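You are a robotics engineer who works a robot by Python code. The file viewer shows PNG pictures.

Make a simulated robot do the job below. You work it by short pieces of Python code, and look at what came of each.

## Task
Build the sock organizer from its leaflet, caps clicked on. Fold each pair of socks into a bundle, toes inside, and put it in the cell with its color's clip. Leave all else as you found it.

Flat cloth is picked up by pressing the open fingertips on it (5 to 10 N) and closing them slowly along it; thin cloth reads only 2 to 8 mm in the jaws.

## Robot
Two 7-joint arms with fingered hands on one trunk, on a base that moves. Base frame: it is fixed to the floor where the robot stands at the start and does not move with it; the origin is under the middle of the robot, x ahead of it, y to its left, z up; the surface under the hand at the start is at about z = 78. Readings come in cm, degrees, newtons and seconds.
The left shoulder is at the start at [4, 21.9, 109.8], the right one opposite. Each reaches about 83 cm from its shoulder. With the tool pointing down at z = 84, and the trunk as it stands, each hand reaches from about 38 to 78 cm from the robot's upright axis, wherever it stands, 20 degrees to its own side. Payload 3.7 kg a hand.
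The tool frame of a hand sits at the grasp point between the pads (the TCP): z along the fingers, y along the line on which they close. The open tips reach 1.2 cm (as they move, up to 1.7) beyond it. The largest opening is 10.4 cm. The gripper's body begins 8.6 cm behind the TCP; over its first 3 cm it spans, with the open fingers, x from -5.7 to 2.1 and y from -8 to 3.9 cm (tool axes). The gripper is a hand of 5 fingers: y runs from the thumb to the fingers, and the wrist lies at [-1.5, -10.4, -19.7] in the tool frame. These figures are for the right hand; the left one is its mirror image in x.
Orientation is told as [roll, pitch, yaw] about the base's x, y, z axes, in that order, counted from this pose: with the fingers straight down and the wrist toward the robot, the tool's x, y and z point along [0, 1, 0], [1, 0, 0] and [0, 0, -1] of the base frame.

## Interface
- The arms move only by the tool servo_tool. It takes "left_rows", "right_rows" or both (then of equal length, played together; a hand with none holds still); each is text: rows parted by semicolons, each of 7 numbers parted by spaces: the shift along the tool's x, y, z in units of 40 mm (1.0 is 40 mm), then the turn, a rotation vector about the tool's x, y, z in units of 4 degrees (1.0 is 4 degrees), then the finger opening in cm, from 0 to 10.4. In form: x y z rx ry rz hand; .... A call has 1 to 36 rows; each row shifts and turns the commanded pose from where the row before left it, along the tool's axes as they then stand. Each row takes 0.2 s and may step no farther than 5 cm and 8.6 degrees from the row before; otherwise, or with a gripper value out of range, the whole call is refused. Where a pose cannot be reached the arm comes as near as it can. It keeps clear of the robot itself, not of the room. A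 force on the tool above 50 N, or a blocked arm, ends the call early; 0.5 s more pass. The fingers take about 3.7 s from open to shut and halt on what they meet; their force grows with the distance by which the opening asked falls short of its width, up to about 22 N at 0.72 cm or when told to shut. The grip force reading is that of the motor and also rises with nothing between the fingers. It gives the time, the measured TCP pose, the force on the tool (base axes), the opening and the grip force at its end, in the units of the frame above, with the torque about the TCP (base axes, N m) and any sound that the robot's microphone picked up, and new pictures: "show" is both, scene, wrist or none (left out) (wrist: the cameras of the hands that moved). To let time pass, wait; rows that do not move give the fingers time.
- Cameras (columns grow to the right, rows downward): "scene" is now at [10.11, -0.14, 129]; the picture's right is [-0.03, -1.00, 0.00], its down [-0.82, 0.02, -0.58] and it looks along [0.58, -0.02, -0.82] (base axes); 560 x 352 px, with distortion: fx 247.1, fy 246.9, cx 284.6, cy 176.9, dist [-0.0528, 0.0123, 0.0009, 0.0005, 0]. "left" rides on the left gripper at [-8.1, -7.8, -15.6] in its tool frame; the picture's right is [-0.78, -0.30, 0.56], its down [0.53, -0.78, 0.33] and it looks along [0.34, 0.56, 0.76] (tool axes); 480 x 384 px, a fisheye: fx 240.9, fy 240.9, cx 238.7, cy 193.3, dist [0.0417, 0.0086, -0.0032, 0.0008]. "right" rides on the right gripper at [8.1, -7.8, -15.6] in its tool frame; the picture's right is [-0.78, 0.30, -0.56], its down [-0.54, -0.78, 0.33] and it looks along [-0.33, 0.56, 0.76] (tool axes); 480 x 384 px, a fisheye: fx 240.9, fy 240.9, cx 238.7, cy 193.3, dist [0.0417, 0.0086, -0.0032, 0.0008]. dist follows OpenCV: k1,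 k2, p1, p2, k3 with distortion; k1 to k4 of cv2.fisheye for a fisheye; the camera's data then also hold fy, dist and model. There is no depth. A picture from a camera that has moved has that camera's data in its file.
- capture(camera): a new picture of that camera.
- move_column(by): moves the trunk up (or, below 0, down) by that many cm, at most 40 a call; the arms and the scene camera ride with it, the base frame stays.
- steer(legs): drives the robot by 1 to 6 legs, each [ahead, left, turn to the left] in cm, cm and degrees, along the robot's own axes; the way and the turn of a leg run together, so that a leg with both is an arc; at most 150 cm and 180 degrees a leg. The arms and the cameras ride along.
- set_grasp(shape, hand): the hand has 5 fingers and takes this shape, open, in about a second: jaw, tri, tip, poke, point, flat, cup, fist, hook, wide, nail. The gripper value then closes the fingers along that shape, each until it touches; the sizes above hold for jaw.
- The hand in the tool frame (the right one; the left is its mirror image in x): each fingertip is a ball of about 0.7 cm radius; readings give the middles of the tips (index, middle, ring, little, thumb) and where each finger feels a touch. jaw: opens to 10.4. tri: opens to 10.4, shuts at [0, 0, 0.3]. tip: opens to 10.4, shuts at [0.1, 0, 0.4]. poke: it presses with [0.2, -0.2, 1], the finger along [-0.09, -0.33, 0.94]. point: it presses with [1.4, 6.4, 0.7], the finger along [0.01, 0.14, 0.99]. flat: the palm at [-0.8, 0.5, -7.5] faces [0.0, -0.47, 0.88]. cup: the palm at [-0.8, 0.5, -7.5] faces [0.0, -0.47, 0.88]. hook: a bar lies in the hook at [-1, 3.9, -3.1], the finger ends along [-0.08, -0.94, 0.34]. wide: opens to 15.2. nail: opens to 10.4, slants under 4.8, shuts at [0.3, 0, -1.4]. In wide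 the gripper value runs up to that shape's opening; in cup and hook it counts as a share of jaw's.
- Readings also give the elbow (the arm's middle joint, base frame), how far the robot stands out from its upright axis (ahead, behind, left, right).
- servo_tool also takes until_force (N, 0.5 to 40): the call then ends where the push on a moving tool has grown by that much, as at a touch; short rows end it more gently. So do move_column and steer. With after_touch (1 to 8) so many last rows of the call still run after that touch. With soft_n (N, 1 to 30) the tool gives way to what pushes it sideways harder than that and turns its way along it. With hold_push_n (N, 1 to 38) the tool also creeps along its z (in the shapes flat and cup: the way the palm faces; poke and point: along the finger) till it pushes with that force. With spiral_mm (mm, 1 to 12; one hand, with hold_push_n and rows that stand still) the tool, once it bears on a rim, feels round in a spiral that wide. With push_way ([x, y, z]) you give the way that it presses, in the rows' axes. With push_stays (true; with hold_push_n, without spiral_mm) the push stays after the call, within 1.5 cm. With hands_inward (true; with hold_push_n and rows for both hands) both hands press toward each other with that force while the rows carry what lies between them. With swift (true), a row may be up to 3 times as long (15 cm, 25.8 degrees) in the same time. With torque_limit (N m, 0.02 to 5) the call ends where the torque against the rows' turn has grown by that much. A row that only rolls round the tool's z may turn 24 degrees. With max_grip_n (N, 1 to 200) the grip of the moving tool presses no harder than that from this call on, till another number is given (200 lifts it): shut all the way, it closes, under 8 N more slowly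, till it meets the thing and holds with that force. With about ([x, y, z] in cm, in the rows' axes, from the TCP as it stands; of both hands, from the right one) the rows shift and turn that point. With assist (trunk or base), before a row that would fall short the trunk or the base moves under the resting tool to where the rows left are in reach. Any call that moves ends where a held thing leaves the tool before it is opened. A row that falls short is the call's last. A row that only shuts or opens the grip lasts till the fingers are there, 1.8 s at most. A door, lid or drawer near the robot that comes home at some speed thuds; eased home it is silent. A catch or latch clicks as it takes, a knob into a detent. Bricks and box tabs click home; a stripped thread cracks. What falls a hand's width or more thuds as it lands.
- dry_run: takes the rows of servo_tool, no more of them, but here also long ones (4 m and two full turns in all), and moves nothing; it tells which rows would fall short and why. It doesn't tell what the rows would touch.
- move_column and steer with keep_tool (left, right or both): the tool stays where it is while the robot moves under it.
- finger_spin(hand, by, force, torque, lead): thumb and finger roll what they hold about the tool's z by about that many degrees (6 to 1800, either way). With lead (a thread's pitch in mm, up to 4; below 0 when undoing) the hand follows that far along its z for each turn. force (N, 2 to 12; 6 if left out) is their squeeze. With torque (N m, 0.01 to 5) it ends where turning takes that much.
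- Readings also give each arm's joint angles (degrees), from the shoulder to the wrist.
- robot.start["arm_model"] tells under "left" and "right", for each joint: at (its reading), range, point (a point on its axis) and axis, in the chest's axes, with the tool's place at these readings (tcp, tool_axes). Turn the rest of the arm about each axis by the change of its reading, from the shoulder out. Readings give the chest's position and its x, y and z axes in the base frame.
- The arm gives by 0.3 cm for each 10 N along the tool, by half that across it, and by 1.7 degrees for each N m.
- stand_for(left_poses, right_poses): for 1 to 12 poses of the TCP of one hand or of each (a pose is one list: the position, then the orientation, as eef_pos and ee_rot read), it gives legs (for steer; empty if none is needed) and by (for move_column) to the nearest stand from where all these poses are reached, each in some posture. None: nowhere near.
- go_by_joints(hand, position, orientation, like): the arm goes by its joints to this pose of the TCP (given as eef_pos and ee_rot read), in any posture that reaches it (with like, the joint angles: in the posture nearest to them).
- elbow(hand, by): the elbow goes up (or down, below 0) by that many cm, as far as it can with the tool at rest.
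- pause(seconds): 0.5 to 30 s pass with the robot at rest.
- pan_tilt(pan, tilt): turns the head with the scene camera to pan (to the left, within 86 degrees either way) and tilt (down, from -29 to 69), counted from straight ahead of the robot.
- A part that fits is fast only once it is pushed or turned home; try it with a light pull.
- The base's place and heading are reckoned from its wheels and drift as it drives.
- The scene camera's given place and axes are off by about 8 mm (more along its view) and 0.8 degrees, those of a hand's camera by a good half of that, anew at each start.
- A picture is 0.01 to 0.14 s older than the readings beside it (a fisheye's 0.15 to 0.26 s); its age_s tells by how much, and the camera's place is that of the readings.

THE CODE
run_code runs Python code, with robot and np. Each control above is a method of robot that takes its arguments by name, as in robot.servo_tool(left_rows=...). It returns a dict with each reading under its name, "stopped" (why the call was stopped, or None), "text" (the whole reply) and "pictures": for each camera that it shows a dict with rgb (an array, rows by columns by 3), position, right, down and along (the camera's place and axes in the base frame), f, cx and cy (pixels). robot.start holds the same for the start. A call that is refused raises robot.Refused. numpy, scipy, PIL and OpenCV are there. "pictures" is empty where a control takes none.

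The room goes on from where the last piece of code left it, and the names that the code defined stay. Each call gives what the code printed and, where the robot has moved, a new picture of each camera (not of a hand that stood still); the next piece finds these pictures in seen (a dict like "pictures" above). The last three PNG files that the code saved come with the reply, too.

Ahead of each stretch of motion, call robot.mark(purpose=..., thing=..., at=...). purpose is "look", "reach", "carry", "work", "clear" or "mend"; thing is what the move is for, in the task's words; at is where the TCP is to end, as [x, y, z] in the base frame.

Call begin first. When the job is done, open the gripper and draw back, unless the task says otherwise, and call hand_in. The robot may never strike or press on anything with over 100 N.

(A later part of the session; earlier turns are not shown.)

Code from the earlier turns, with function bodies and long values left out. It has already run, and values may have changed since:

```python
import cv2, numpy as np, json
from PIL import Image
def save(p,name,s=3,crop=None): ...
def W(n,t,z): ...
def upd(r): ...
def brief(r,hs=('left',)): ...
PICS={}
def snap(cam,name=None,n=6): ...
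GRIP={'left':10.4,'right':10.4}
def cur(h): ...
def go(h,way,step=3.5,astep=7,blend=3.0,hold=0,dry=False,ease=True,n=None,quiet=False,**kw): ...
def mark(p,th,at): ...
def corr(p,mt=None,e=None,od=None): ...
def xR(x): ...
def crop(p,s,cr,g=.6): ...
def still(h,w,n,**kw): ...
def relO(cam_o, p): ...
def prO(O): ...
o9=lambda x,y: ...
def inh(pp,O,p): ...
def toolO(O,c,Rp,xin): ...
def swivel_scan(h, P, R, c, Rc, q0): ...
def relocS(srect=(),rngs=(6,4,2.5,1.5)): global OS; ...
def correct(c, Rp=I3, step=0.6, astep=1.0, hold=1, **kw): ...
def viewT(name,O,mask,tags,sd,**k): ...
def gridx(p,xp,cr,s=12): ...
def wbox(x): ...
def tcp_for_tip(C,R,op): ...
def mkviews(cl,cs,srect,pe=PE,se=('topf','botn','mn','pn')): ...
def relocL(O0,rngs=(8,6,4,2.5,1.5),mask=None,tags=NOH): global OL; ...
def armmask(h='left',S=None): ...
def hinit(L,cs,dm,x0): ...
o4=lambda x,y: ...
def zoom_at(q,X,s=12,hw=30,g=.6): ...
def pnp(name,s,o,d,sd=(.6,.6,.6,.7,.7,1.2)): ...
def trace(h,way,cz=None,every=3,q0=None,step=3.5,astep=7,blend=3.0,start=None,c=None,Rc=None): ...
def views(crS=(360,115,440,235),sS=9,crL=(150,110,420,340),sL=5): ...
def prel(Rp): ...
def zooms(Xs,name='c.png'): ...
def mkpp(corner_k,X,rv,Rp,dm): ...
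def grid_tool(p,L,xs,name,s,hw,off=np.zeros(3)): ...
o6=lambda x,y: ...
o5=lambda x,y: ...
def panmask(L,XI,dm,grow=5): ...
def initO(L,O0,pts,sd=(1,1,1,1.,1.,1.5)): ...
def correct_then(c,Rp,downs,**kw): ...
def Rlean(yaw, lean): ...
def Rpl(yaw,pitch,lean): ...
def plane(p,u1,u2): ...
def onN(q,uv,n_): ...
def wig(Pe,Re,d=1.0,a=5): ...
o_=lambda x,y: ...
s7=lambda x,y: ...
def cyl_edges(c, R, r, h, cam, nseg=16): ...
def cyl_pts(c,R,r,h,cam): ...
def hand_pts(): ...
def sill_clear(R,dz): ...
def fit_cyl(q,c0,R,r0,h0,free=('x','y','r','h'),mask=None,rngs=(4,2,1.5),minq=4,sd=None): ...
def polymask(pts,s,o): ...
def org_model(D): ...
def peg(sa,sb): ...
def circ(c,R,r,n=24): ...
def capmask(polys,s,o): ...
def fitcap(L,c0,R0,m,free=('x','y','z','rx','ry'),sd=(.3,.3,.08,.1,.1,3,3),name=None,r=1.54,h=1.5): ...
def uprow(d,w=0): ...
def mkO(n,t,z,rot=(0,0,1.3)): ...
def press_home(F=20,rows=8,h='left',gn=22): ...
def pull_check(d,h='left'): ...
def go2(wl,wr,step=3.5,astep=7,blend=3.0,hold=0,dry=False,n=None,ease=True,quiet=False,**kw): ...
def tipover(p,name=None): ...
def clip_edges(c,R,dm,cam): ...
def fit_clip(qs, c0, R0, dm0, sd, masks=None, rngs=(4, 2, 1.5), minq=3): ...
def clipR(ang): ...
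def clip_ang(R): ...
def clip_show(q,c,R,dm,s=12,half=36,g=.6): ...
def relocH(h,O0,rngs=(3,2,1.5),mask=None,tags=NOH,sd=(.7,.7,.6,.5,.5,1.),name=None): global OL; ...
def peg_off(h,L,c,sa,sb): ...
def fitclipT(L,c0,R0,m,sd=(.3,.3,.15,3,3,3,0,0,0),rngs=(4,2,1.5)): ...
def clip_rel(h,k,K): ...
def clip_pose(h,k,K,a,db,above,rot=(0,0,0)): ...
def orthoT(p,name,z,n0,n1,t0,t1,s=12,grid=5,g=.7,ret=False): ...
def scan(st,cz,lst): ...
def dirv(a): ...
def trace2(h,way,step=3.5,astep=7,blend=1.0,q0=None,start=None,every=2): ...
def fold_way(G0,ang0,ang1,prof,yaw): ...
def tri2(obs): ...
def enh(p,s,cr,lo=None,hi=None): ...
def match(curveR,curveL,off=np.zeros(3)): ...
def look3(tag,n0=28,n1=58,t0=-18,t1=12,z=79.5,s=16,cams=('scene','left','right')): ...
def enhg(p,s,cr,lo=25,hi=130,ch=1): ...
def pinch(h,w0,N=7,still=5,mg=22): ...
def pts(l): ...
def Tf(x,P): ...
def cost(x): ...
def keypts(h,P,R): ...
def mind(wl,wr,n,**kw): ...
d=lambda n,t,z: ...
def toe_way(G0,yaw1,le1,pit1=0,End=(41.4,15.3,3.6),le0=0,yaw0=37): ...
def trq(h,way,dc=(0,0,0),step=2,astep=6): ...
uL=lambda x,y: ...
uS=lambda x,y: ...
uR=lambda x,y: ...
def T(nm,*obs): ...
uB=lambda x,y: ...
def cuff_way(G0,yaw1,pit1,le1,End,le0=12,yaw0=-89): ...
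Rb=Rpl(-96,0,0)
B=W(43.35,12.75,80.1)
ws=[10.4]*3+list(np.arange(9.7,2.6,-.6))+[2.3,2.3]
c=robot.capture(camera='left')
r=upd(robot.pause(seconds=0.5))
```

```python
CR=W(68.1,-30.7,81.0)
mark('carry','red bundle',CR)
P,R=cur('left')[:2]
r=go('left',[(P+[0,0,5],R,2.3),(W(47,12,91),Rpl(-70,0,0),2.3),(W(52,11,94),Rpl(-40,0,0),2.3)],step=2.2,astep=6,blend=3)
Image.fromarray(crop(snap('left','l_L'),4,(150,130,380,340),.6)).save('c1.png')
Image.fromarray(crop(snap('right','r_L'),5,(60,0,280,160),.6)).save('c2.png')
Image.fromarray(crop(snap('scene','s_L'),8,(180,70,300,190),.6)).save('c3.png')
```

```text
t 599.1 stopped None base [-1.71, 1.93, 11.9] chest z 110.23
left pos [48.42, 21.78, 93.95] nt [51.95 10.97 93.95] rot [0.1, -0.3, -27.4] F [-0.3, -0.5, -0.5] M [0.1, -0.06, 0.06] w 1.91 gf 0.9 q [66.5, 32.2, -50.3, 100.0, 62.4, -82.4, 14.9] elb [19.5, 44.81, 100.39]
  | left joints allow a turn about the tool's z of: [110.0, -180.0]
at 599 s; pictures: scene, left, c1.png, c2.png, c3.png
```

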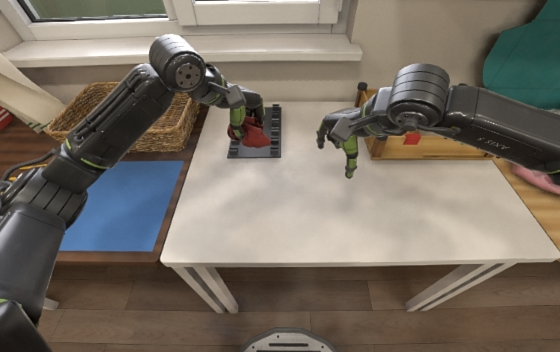

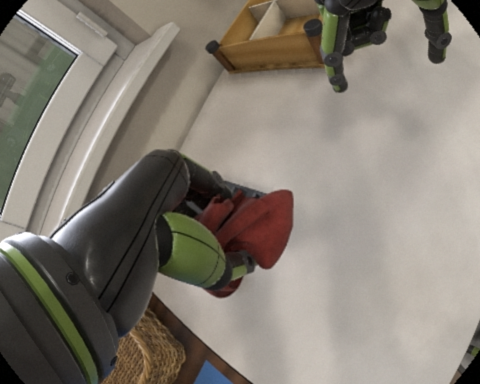

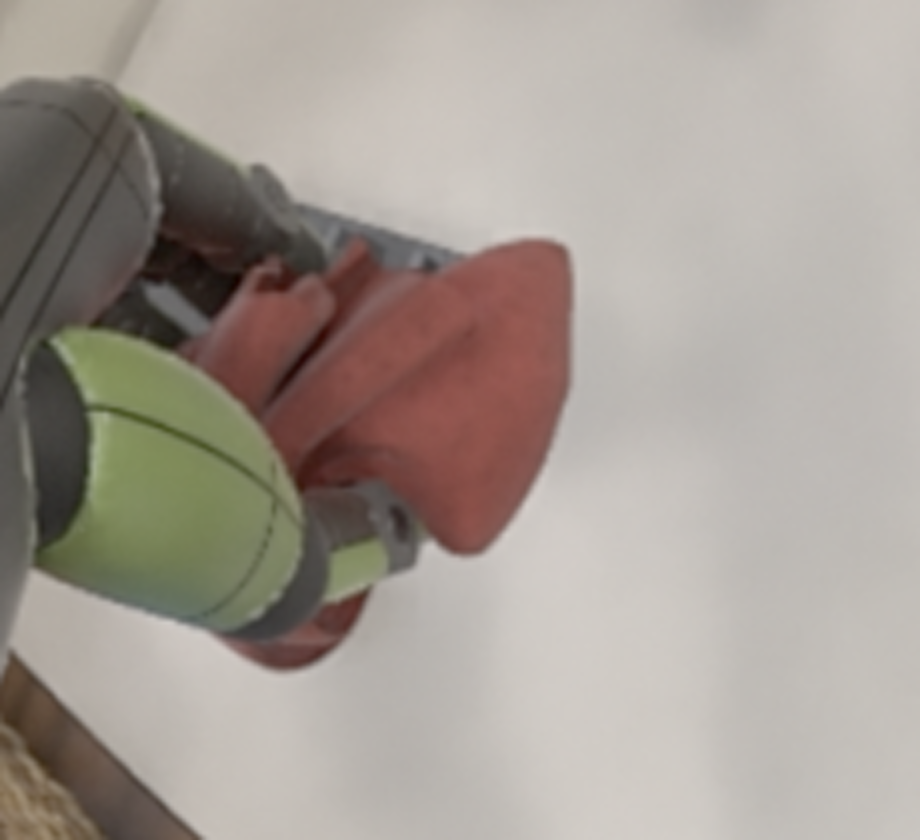

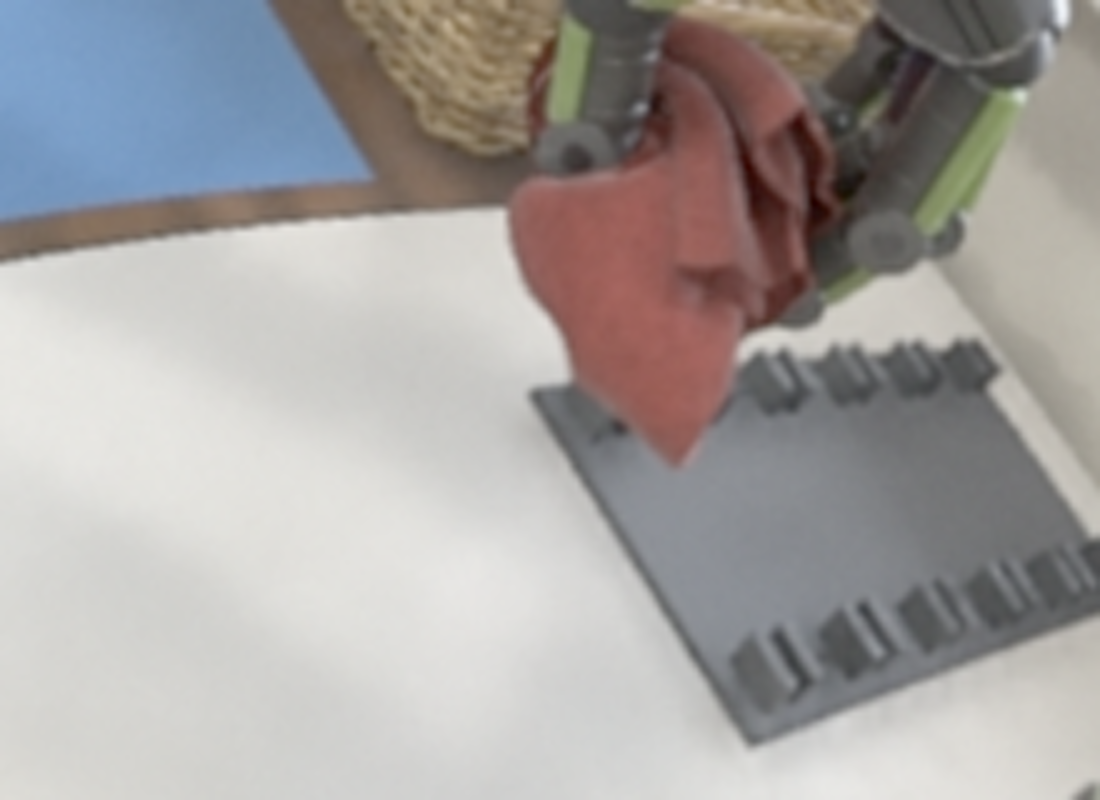

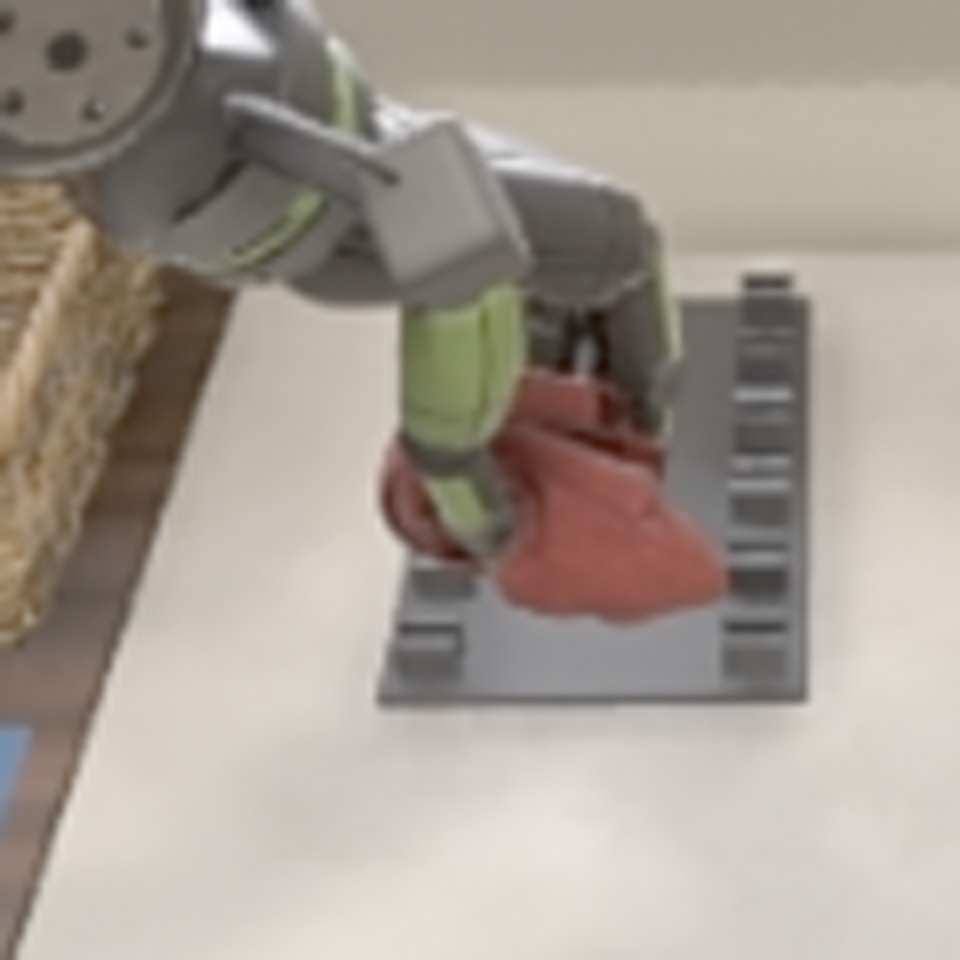

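```python
r=upd(robot.steer(legs=[[0,-35,0]])); brief(r,('left','right'))
pS=snap('scene','s_M'); pL=snap('left','l_M')
a=orthoT(corr(pS),None,85.6,52,84,-62,-16,s=16); b=orthoT(pL,None,86.4,52,84,-62,-16,s=16)
Image.fromarray(np.hstack([a,b])).save('o.png')
```

```text
t 601.8 stopped None base [5.51, -31.88, 12.1] chest z 110.21
left pos [55.82, -11.93, 93.93] nt [ 52.   -23.55  93.93] rot [0.1, -0.3, -27.6] F [0.4, -0.2, -0.2] M [0.08, 0.06, 0.02] w 1.91 gf 0.0 q [66.4, 32.3, -50.2, 100.1, 62.5, -82.3, 14.8] elb [26.99, 10.99, 100.4]
right pos [52.82, -30.89, 92.97] nt [ 45.03 -41.43  92.97] rot [0.1, -0.3, 42.4] F [-0.2, 0.2, 0.4] M [-0.06, -0.01, 0.0] w 8.28 gf 0.1 q [81.6, 44.2, -75.1, 118.9, -116.7, 73.4, -135.3] elb [41.7, -67.91, 107.3]
at 602 s; pictures: scene, right, left, o.png
```

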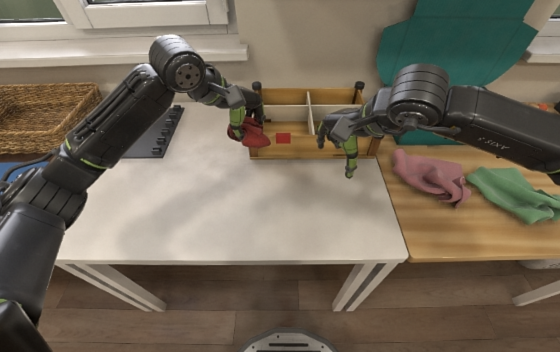

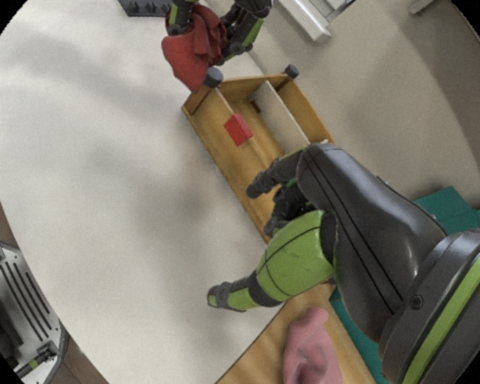

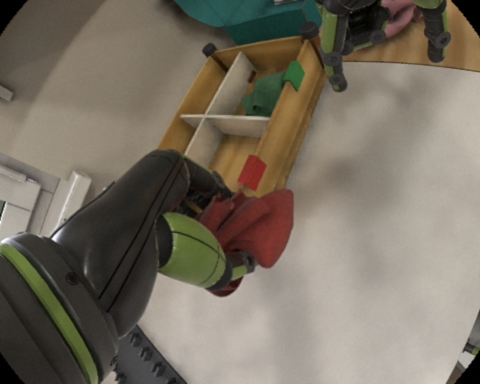

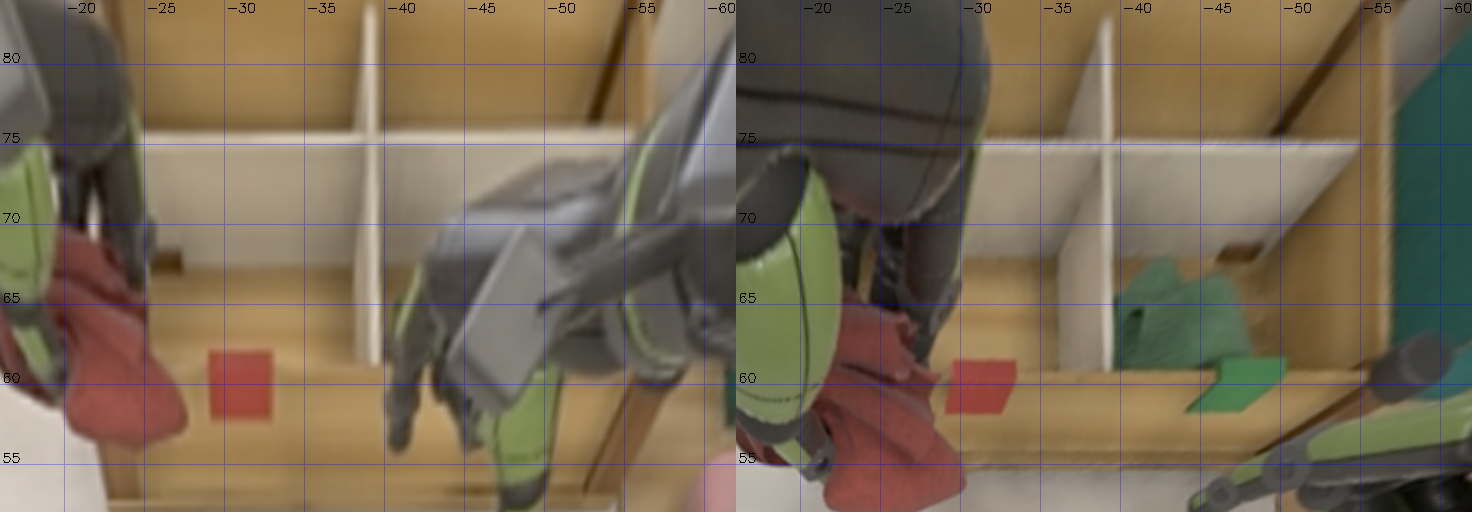

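```python
Rc0=Rpl(-3,0,0)
way=[(W(63,-28.5,94.3),Rpl(-12,0,0),2.0),(CR+[0,0,12.5],Rc0,2.0),(CR+[0,0,10],Rc0,2.0)]
go('left',way+[(CR,Rc0,2.0)],dry=True)
r=go('left',way,step=2.6,astep=5,blend=3)
pL=snap('left','l_N'); pS=snap('scene','s_N'); pR=snap('right','r_N')
orthoT(pL,'o.png',86.4,54,82,-46,-16,s=24)
Image.fromarray(crop(pR,5,(190,20,390,190),.6)).save('c2.png')
Image.fromarray(crop(pS,7,(230,50,380,175),.6)).save('c3.png')
```

```text
12 every row is in reach
left fingertips at the last pose, as now bent (base frame): [[74.8, -15.9, 80.6], [74.7, -14.3, 80.6], [73.9, -12.8, 81.0], [73.9, -11.1, 82.2], [71.5, -16.0, 80.7]]
t 604.8 stopped None base [5.51, -31.89, 12.1] chest z 110.22
left pos [73.14, -15.73, 91.07] nt [ 68.11 -30.95  91.07] rot [0.1, 0.0, 9.1] F [-0.1, -0.7, -0.5] M [0.13, -0.05, 0.05] w 2.02 gf 0.1 q [78.3, 0.5, -57.4, 46.5, 36.7, -73.6, 36.1] elb [35.89, -4.59, 104.92]
  | left joints allow a turn about the tool's z of: [50.0, -30.0]
at 605 s; pictures: scene, left, o.png, c2.png, c3.png
```

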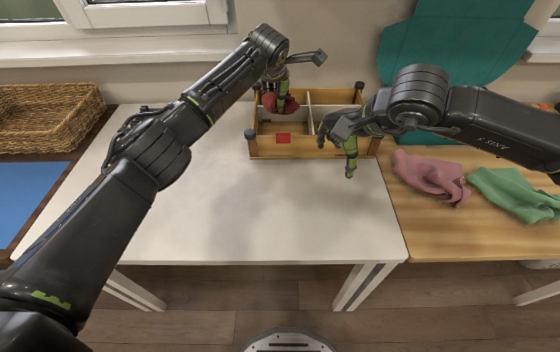

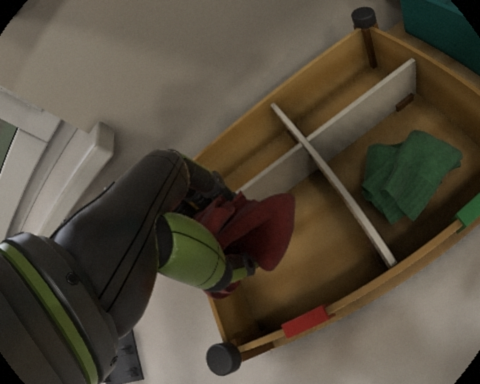

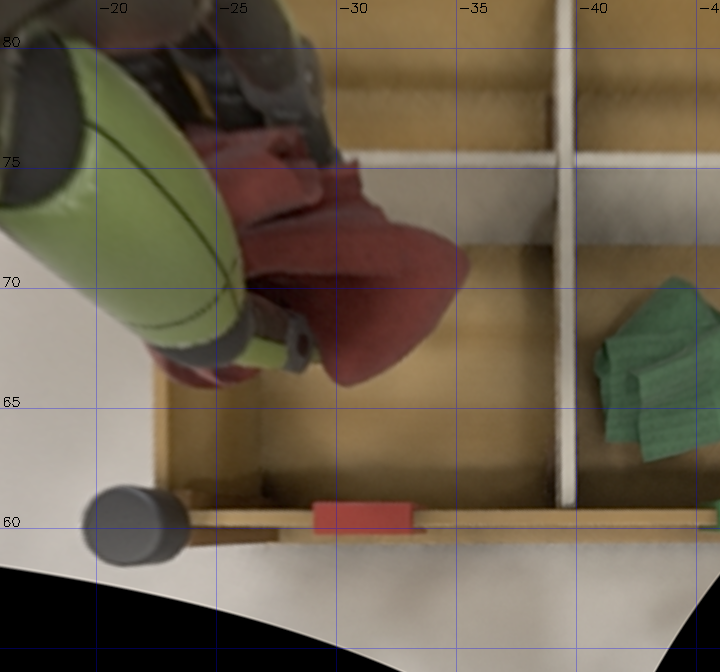

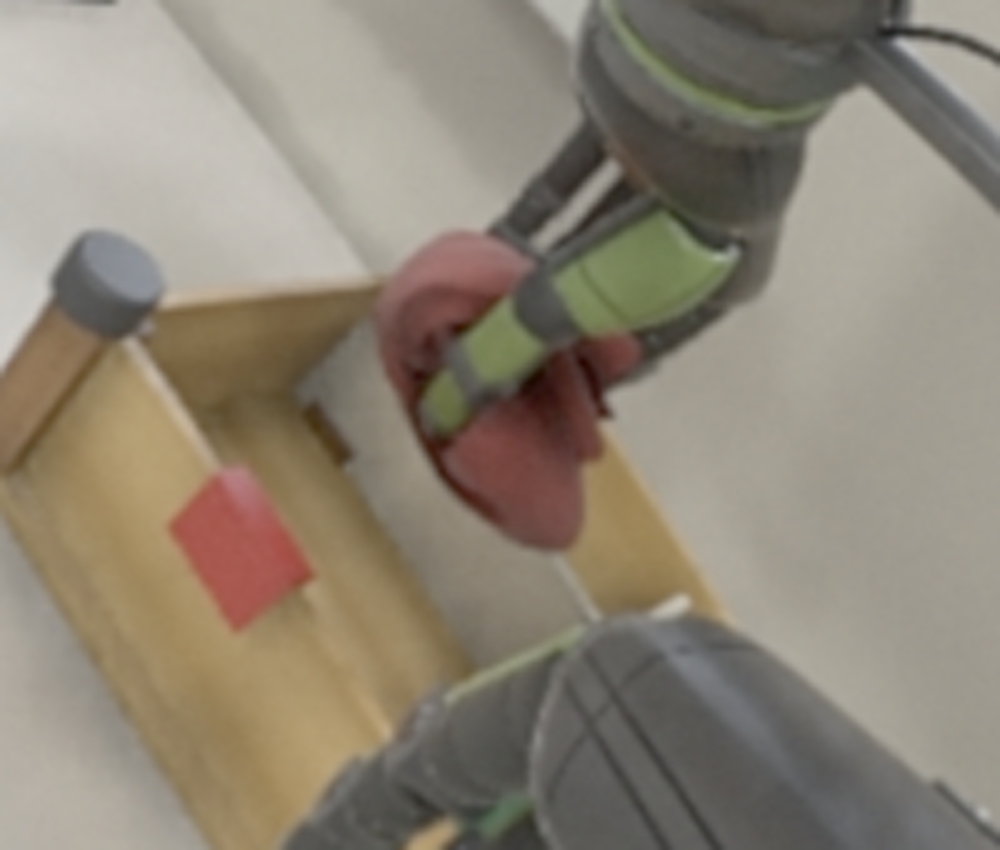

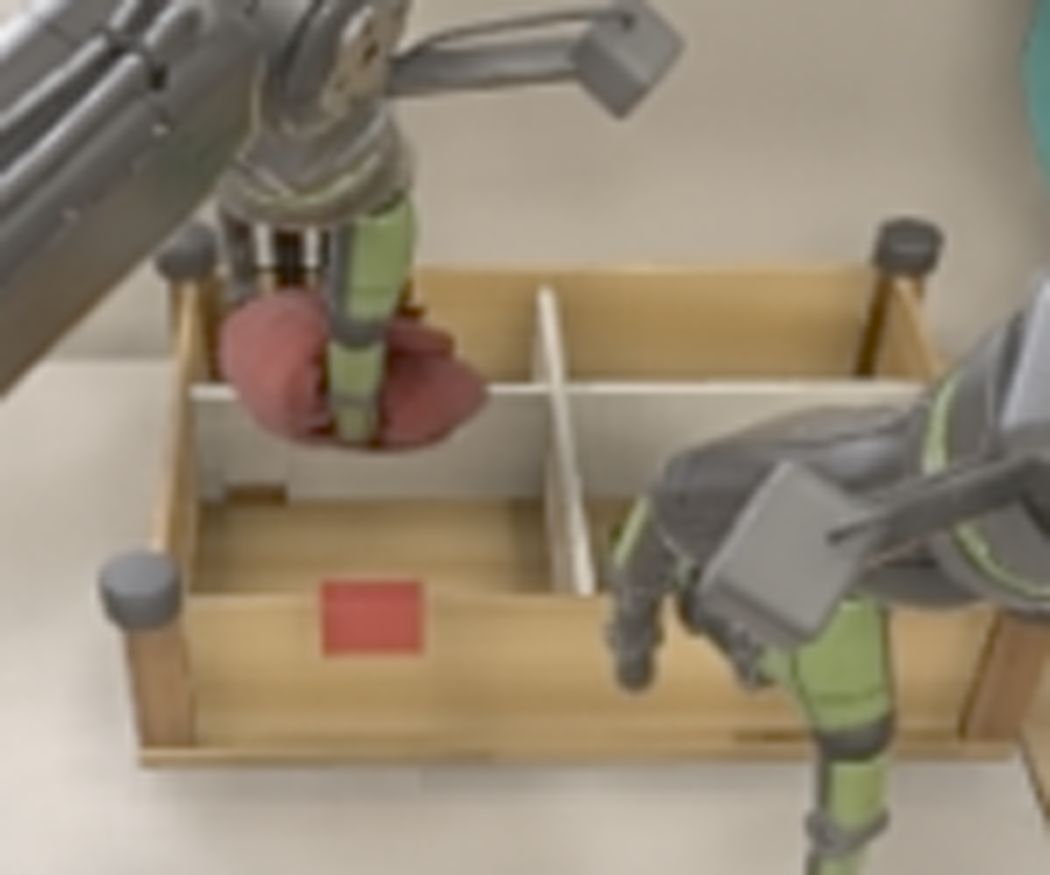

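```python
CR=W(67.9,-31.2,80.9)
mark('carry','red bundle',CR)
r=go('left',[(CR+[0,0,7],Rpl(-1,0,0),2.0),(CR,Rpl(-1,0,0),2.0)],step=1.6,until_force=5,blend=1.5)
if not r['stopped']:
    mark('clear','red bundle',CR+[0,0,13])
    r=upd(robot.servo_tool(left_rows='0 0 0 0 0 0 3.8;0 0 0 0 0 0 5.8;0 0 0 0 0 0 7.8')); GRIP['left']=7.8; brief(r,('left',))
p=snap('left','l_O'); Image.fromarray(crop(p,4,(130,100,390,350),.55)).save('c1.png')
p=snap('scene','s_O'); Image.fromarray(crop(p,7,(230,50,380,175),.6)).save('c3.png')
```

```text
t 609.4 stopped None base [5.51, -31.89, 12.1] chest z 110.3
left pos [73.07, -16.0, 80.98] nt [ 67.98 -31.2   80.98] rot [-0.1, -0.2, 11.4] F [0.1, -0.3, 2.7] M [0.13, -0.08, 0.06] w 2.02 gf 0.0 q [70.3, -1.0, -61.7, 41.8, 32.1, -63.3, 41.4] elb [34.9, -5.7, 100.48]
  | left joints allow a turn about the tool's z of: [40.0, -30.0]
t 611.3 stopped None base [5.51, -31.89, 12.0] chest z 110.3
left pos [73.08, -16.01, 80.91] nt [ 67.99 -31.21  80.91] rot [-0.1, -0.4, 11.4] F [0.2, -1.0, 2.6] M [0.14, -0.21, 0.02] w 8.14 gf 0.1 q [70.2, -0.9, -61.7, 41.9, 32.0, -63.1, 41.6] elb [34.9, -5.7, 100.48]
  | left_mean force: [-0.69, -0.78, 2.28]
  | right_mean force: [0.24, 0.47, 0.1]
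  | left joints allow a turn about the tool's z of: [40.0, -30.0]
at 611 s; pictures: scene, left, c1.png, c3.png
```

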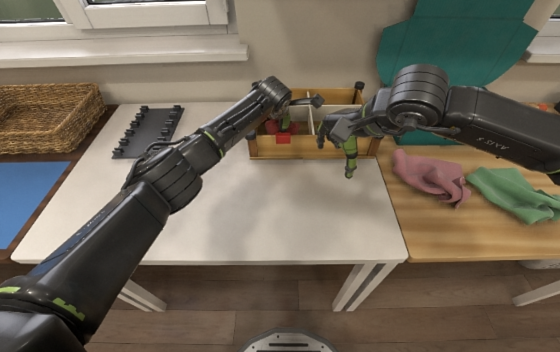

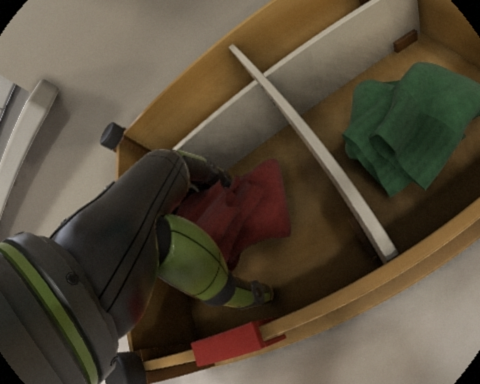

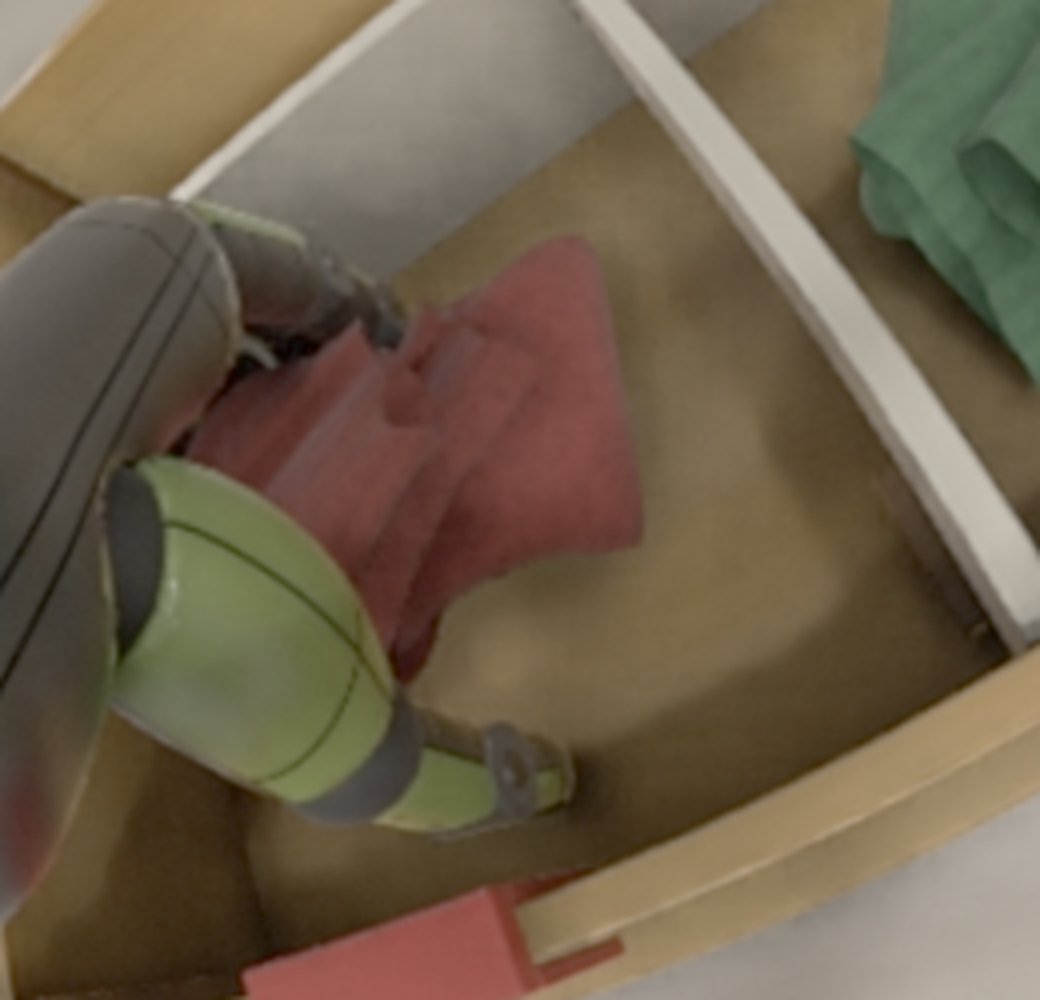

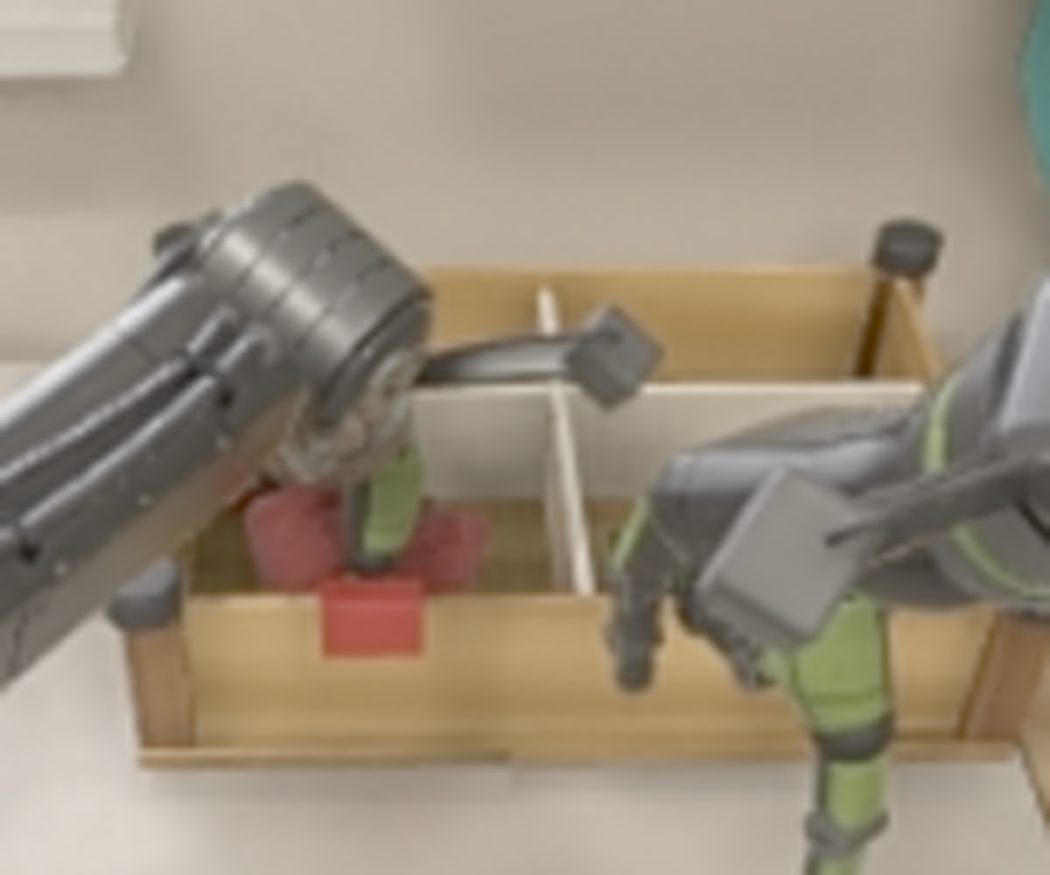

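```python
P,R=cur('left')[:2]
way=[(P+W(.3,0,2.2),R,8.0),(P+W(.9,0,4.8),R,8.4),(P+W(.9,0,8),R,8.6),(P+W(0,0,12),R,8.6)]
r=go('left',way,step=1.4,blend=1)
p=snap('left','l_P',n=10); Image.fromarray(crop(p,6,(210,130,380,330),.5)).save('c1.png')
orthoT(p,'o.png',82,57,79,-58,-20,s=28,g=.55)
p=snap('scene','s_P'); Image.fromarray(crop(p,7,(230,50,380,175),.6)).save('c3.png')
```

```text
t 614.0 stopped None base [5.51, -31.89, 12.0] chest z 110.3
left pos [73.12, -15.97, 92.86] nt [ 68.04 -31.18  92.86] rot [0.0, -0.1, 11.4] F [0.0, -0.2, -0.3] M [0.06, -0.01, 0.02] w 8.6 gf 0.0 q [80.0, -0.5, -56.5, 45.9, 35.6, -76.0, 38.1] elb [36.11, -5.1, 105.89]
  | left joints allow a turn about the tool's z of: [50.0, -30.0]
at 614 s; pictures: scene, left, c1.png, o.png, c3.png
```

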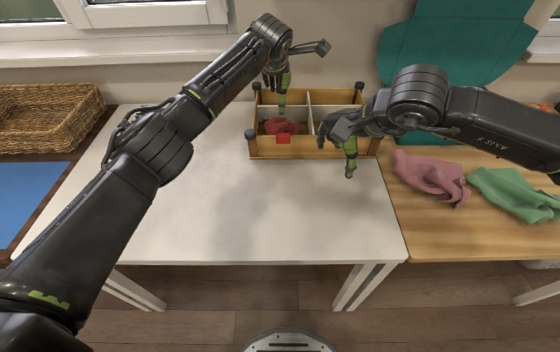

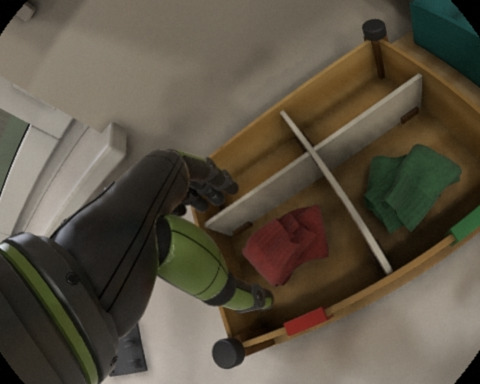

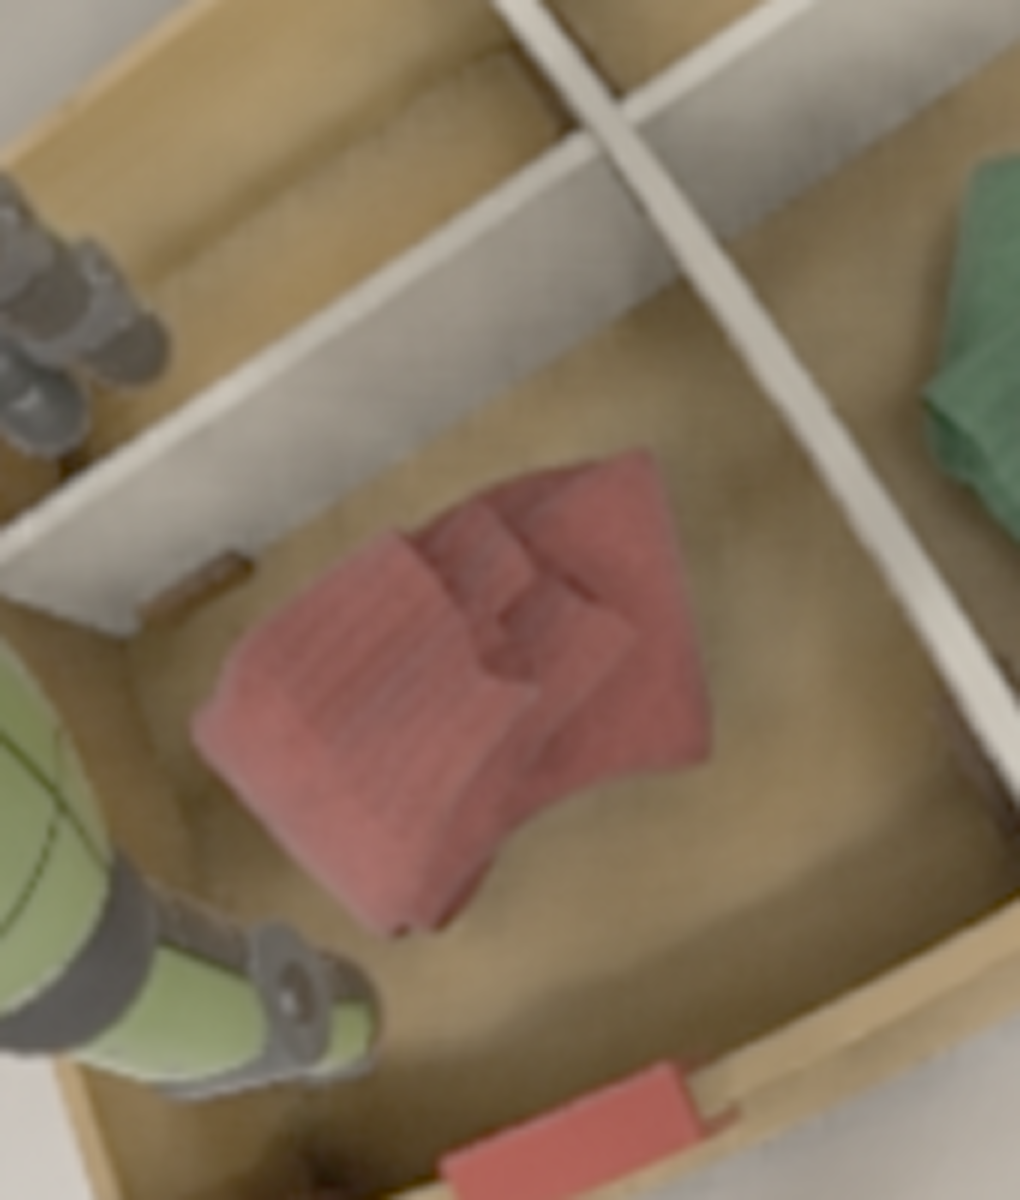

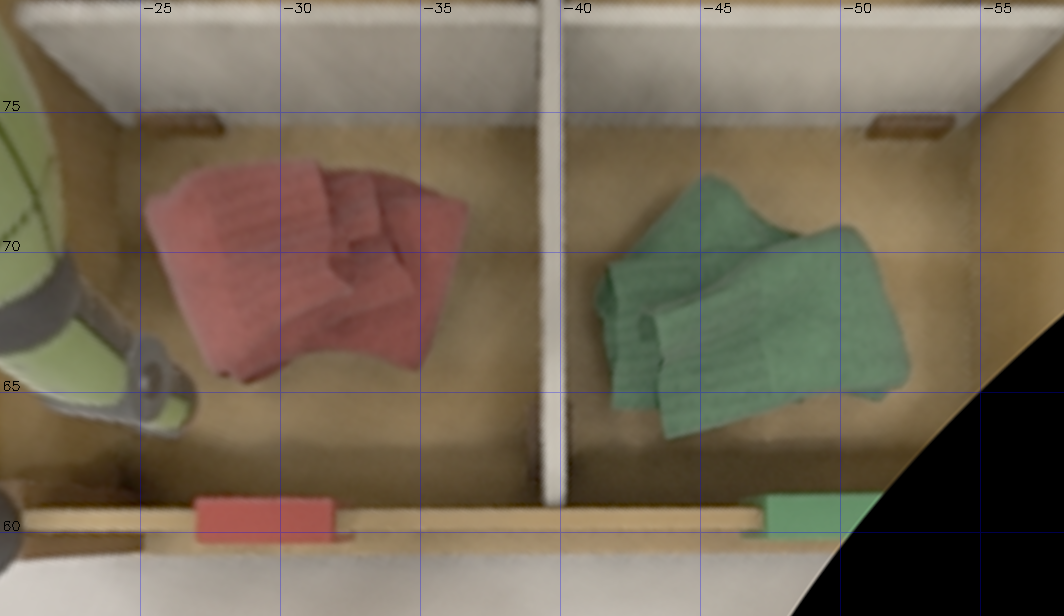

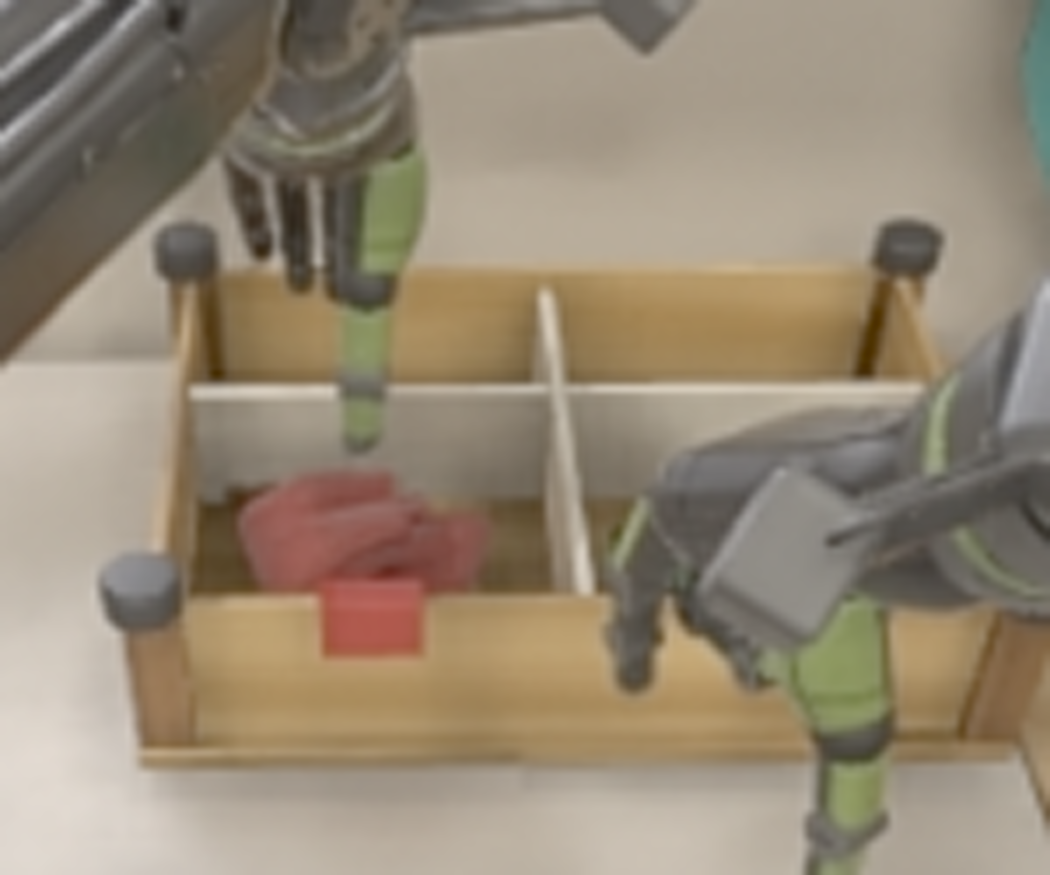

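```python
p=snap('left','l_Q',n=16)
a=enhg(p,9,(232,195,340,295),20,110,ch=0); b=enhg(p,9,(355,135,470,235),15,100,ch=1)
Image.fromarray(np.hstack([a,b])).save('c1.png')
print(list(PICS.keys()))
save(robot.start['pictures']['scene']['rgb'],'start.png',2)
```

```text
['L1', 'R1', 'S1', 'L2', 'S2', 'S0', 'R0', 'L0', 'P1', 'L3', 'L4', 'S4', 'L5', 'L6', 'S6', 'L7', 'S7', 'L8', 'S8', 'L9', 'S9', 'L10', 'S10', 'L11', 'S11', 'L12', 'S12', 'L13', 'S13', 'L14', 'S14', 'L15', 'L16', 'S16', 'L17', 'S17', 'L18', 'L19', 'S19', 'L20', 'S20', 'L21', 'L22', 'L23', 'L24', 'L25', 'S25', 'L26', 'S26', 'L27', 'S27', 'L28', 'L29', 'L30', 'S30', 'L31', 'S31', 'L32', 'L33', 'L34', 'L35', 'L36', 'S36', 'L37', 'S37', 'L38', 'L39', 'S39', 'L40', 'L41', 'L42', 'S42', 'L43', 'L44', 'L45', 'L46', 'S46', 'L47', 'L48', 'L49', 'S49', 'L50', 'L51', 'L52', 'L53', 'L54', 'S55', 'L55', 'R55', 'L56', 'L57', 'L58', 'R58', 'L59', 'L60', 'L61', 'R61', 'R62', 'R63', 'R64', 'R65', 'R66', 'L67', 'R67', 'L68', 'R68', 'R69', 'R70', 'R71', 'R72', 'L72', 'L73', 'L74', 'S75', 'L75', 'R75', 'L76', 'R76', 'L77', 'R77', 'S78', 'L78', 'R78', 'S79', 'L79', 'R79', 'S80', 'L80', 'R80', 'L81', 'R81', 'R82', 'L82', 'R83', 'L83', 'R84', 'L84', 'S84', 'R85', 'L85', 'S85', 'R86', 'L86', 'S86', 'R87', 'L87', 'S87', 'L88', 'L89', 'R89', 'S89', 'L90', 'S90', 'R90', 'L91', 'L92', 'S92', 'R92', 'L93', 'S93', 'R93', 'L94', 'L95', 'R95', 'L96', 'R96', 'S96', 's_a', 'l_a', 'r_a', 's_b', 'l_b', 'r_b', 's_c', 'l_c', 'r_c', 's_d', 'l_d', 'r_d', 's_e', 'l_e', 'r_e', 's_f', 'l_f', 'r_f', 's_g', 'r_g', 'l_g', 's_h', 'r_h', 'l_h', 's_i', 'l_i', 'r_i', 'r_j', 'l_j', 's_j', 'r_k', 'l_k', 's_k', 'r_l', 's_l', 'r_m', 's_m', 'r_n', 's_n', 'l_o', 'r_o', 'l_p', 'r_p', 'l_q', 'r_q', 's_q', 'l_r', 'r_r', 's_r', 'l_s', 'r_s', 's_s', 'l_t', 'r_t', 'l_u',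 'r_u', 's_u', 's_v', 'l_v', 'r_v', 's_w', 'l_w', 'r_w', 'l_x', 'r_x', 's_x', 'r_y', 'l_y', 'r_z', 'l_z', 's_z', 's_A', 'l_A', 'r_A', 's_B', 'l_B', 'r_B', 's_C', 'l_C', 'r_C', 's_D', 'l_D', 'r_D', 's_E', 'l_E', 'r_E', 's_F', 'l_F', 'r_F', 's_G', 'r_G', 'l_G', 'l_H', 'r_H', 's_I', 'l_I', 'r_I', 'l_J', 'l_K', 'r_K', 's_K', 'l_L', 'r_L', 's_L', 's_M', 'l_M', 'l_N', 's_N', 'r_N', 'l_O', 's_O', 'l_P', 's_P', 'l_Q']
at 614 s; pictures: start.png
```

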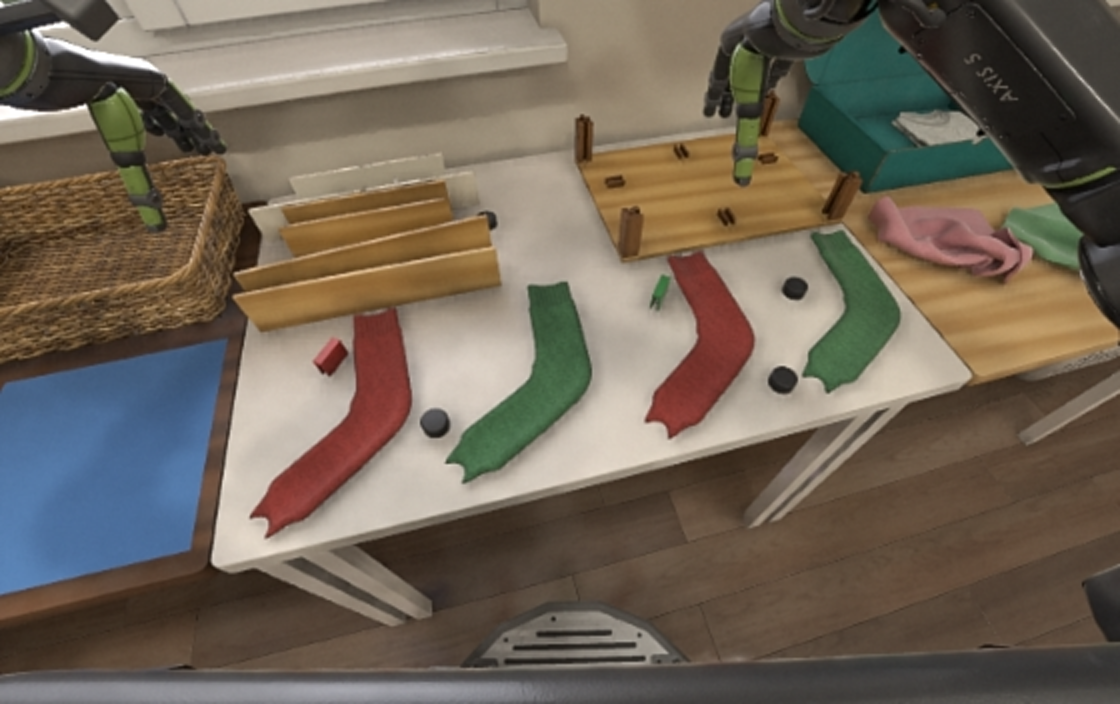

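View c1.png

```text
The path c1.png is not an absolute path, it should start with `/`. Maybe you meant /c1.png?
```

```python
import os,glob
print(os.getcwd(), sorted(glob.glob('*.png'))[:80])
ims=[]
for k in ['S0','S1','P1','S2']:
    p=PICS[k]; im=p['rgb'] if isinstance(p,dict) else p; print(k,im.shape); ims.append(cv2.resize(im,(700,440)))
Image.fromarray(np.vstack([np.hstack(ims[:2]),np.hstack(ims[2:])])).save('old.png')
Image.fromarray(np.hstack([a,b])).save('edges.png')
```

```text
/workdir/runs/start0 ['a.png', 'b.png', 'c.png', 'c1.png', 'c2.png', 'c3.png', 'l_a.png', 'leaf.png', 'left_0.png', 'o.png', 'o1.png', 'o2.png', 'o3.png', 'o_a.png', 'o_l.png', 'o_r.png', 'r_a.png', 'right_0.png', 's_a.png', 'scene_0.png', 'start.png']
S0 (352, 560, 3)
S1 (352, 560, 3)
P1 (352, 560, 3)
S2 (352, 560, 3)
at 614 s; pictures: old.png
```

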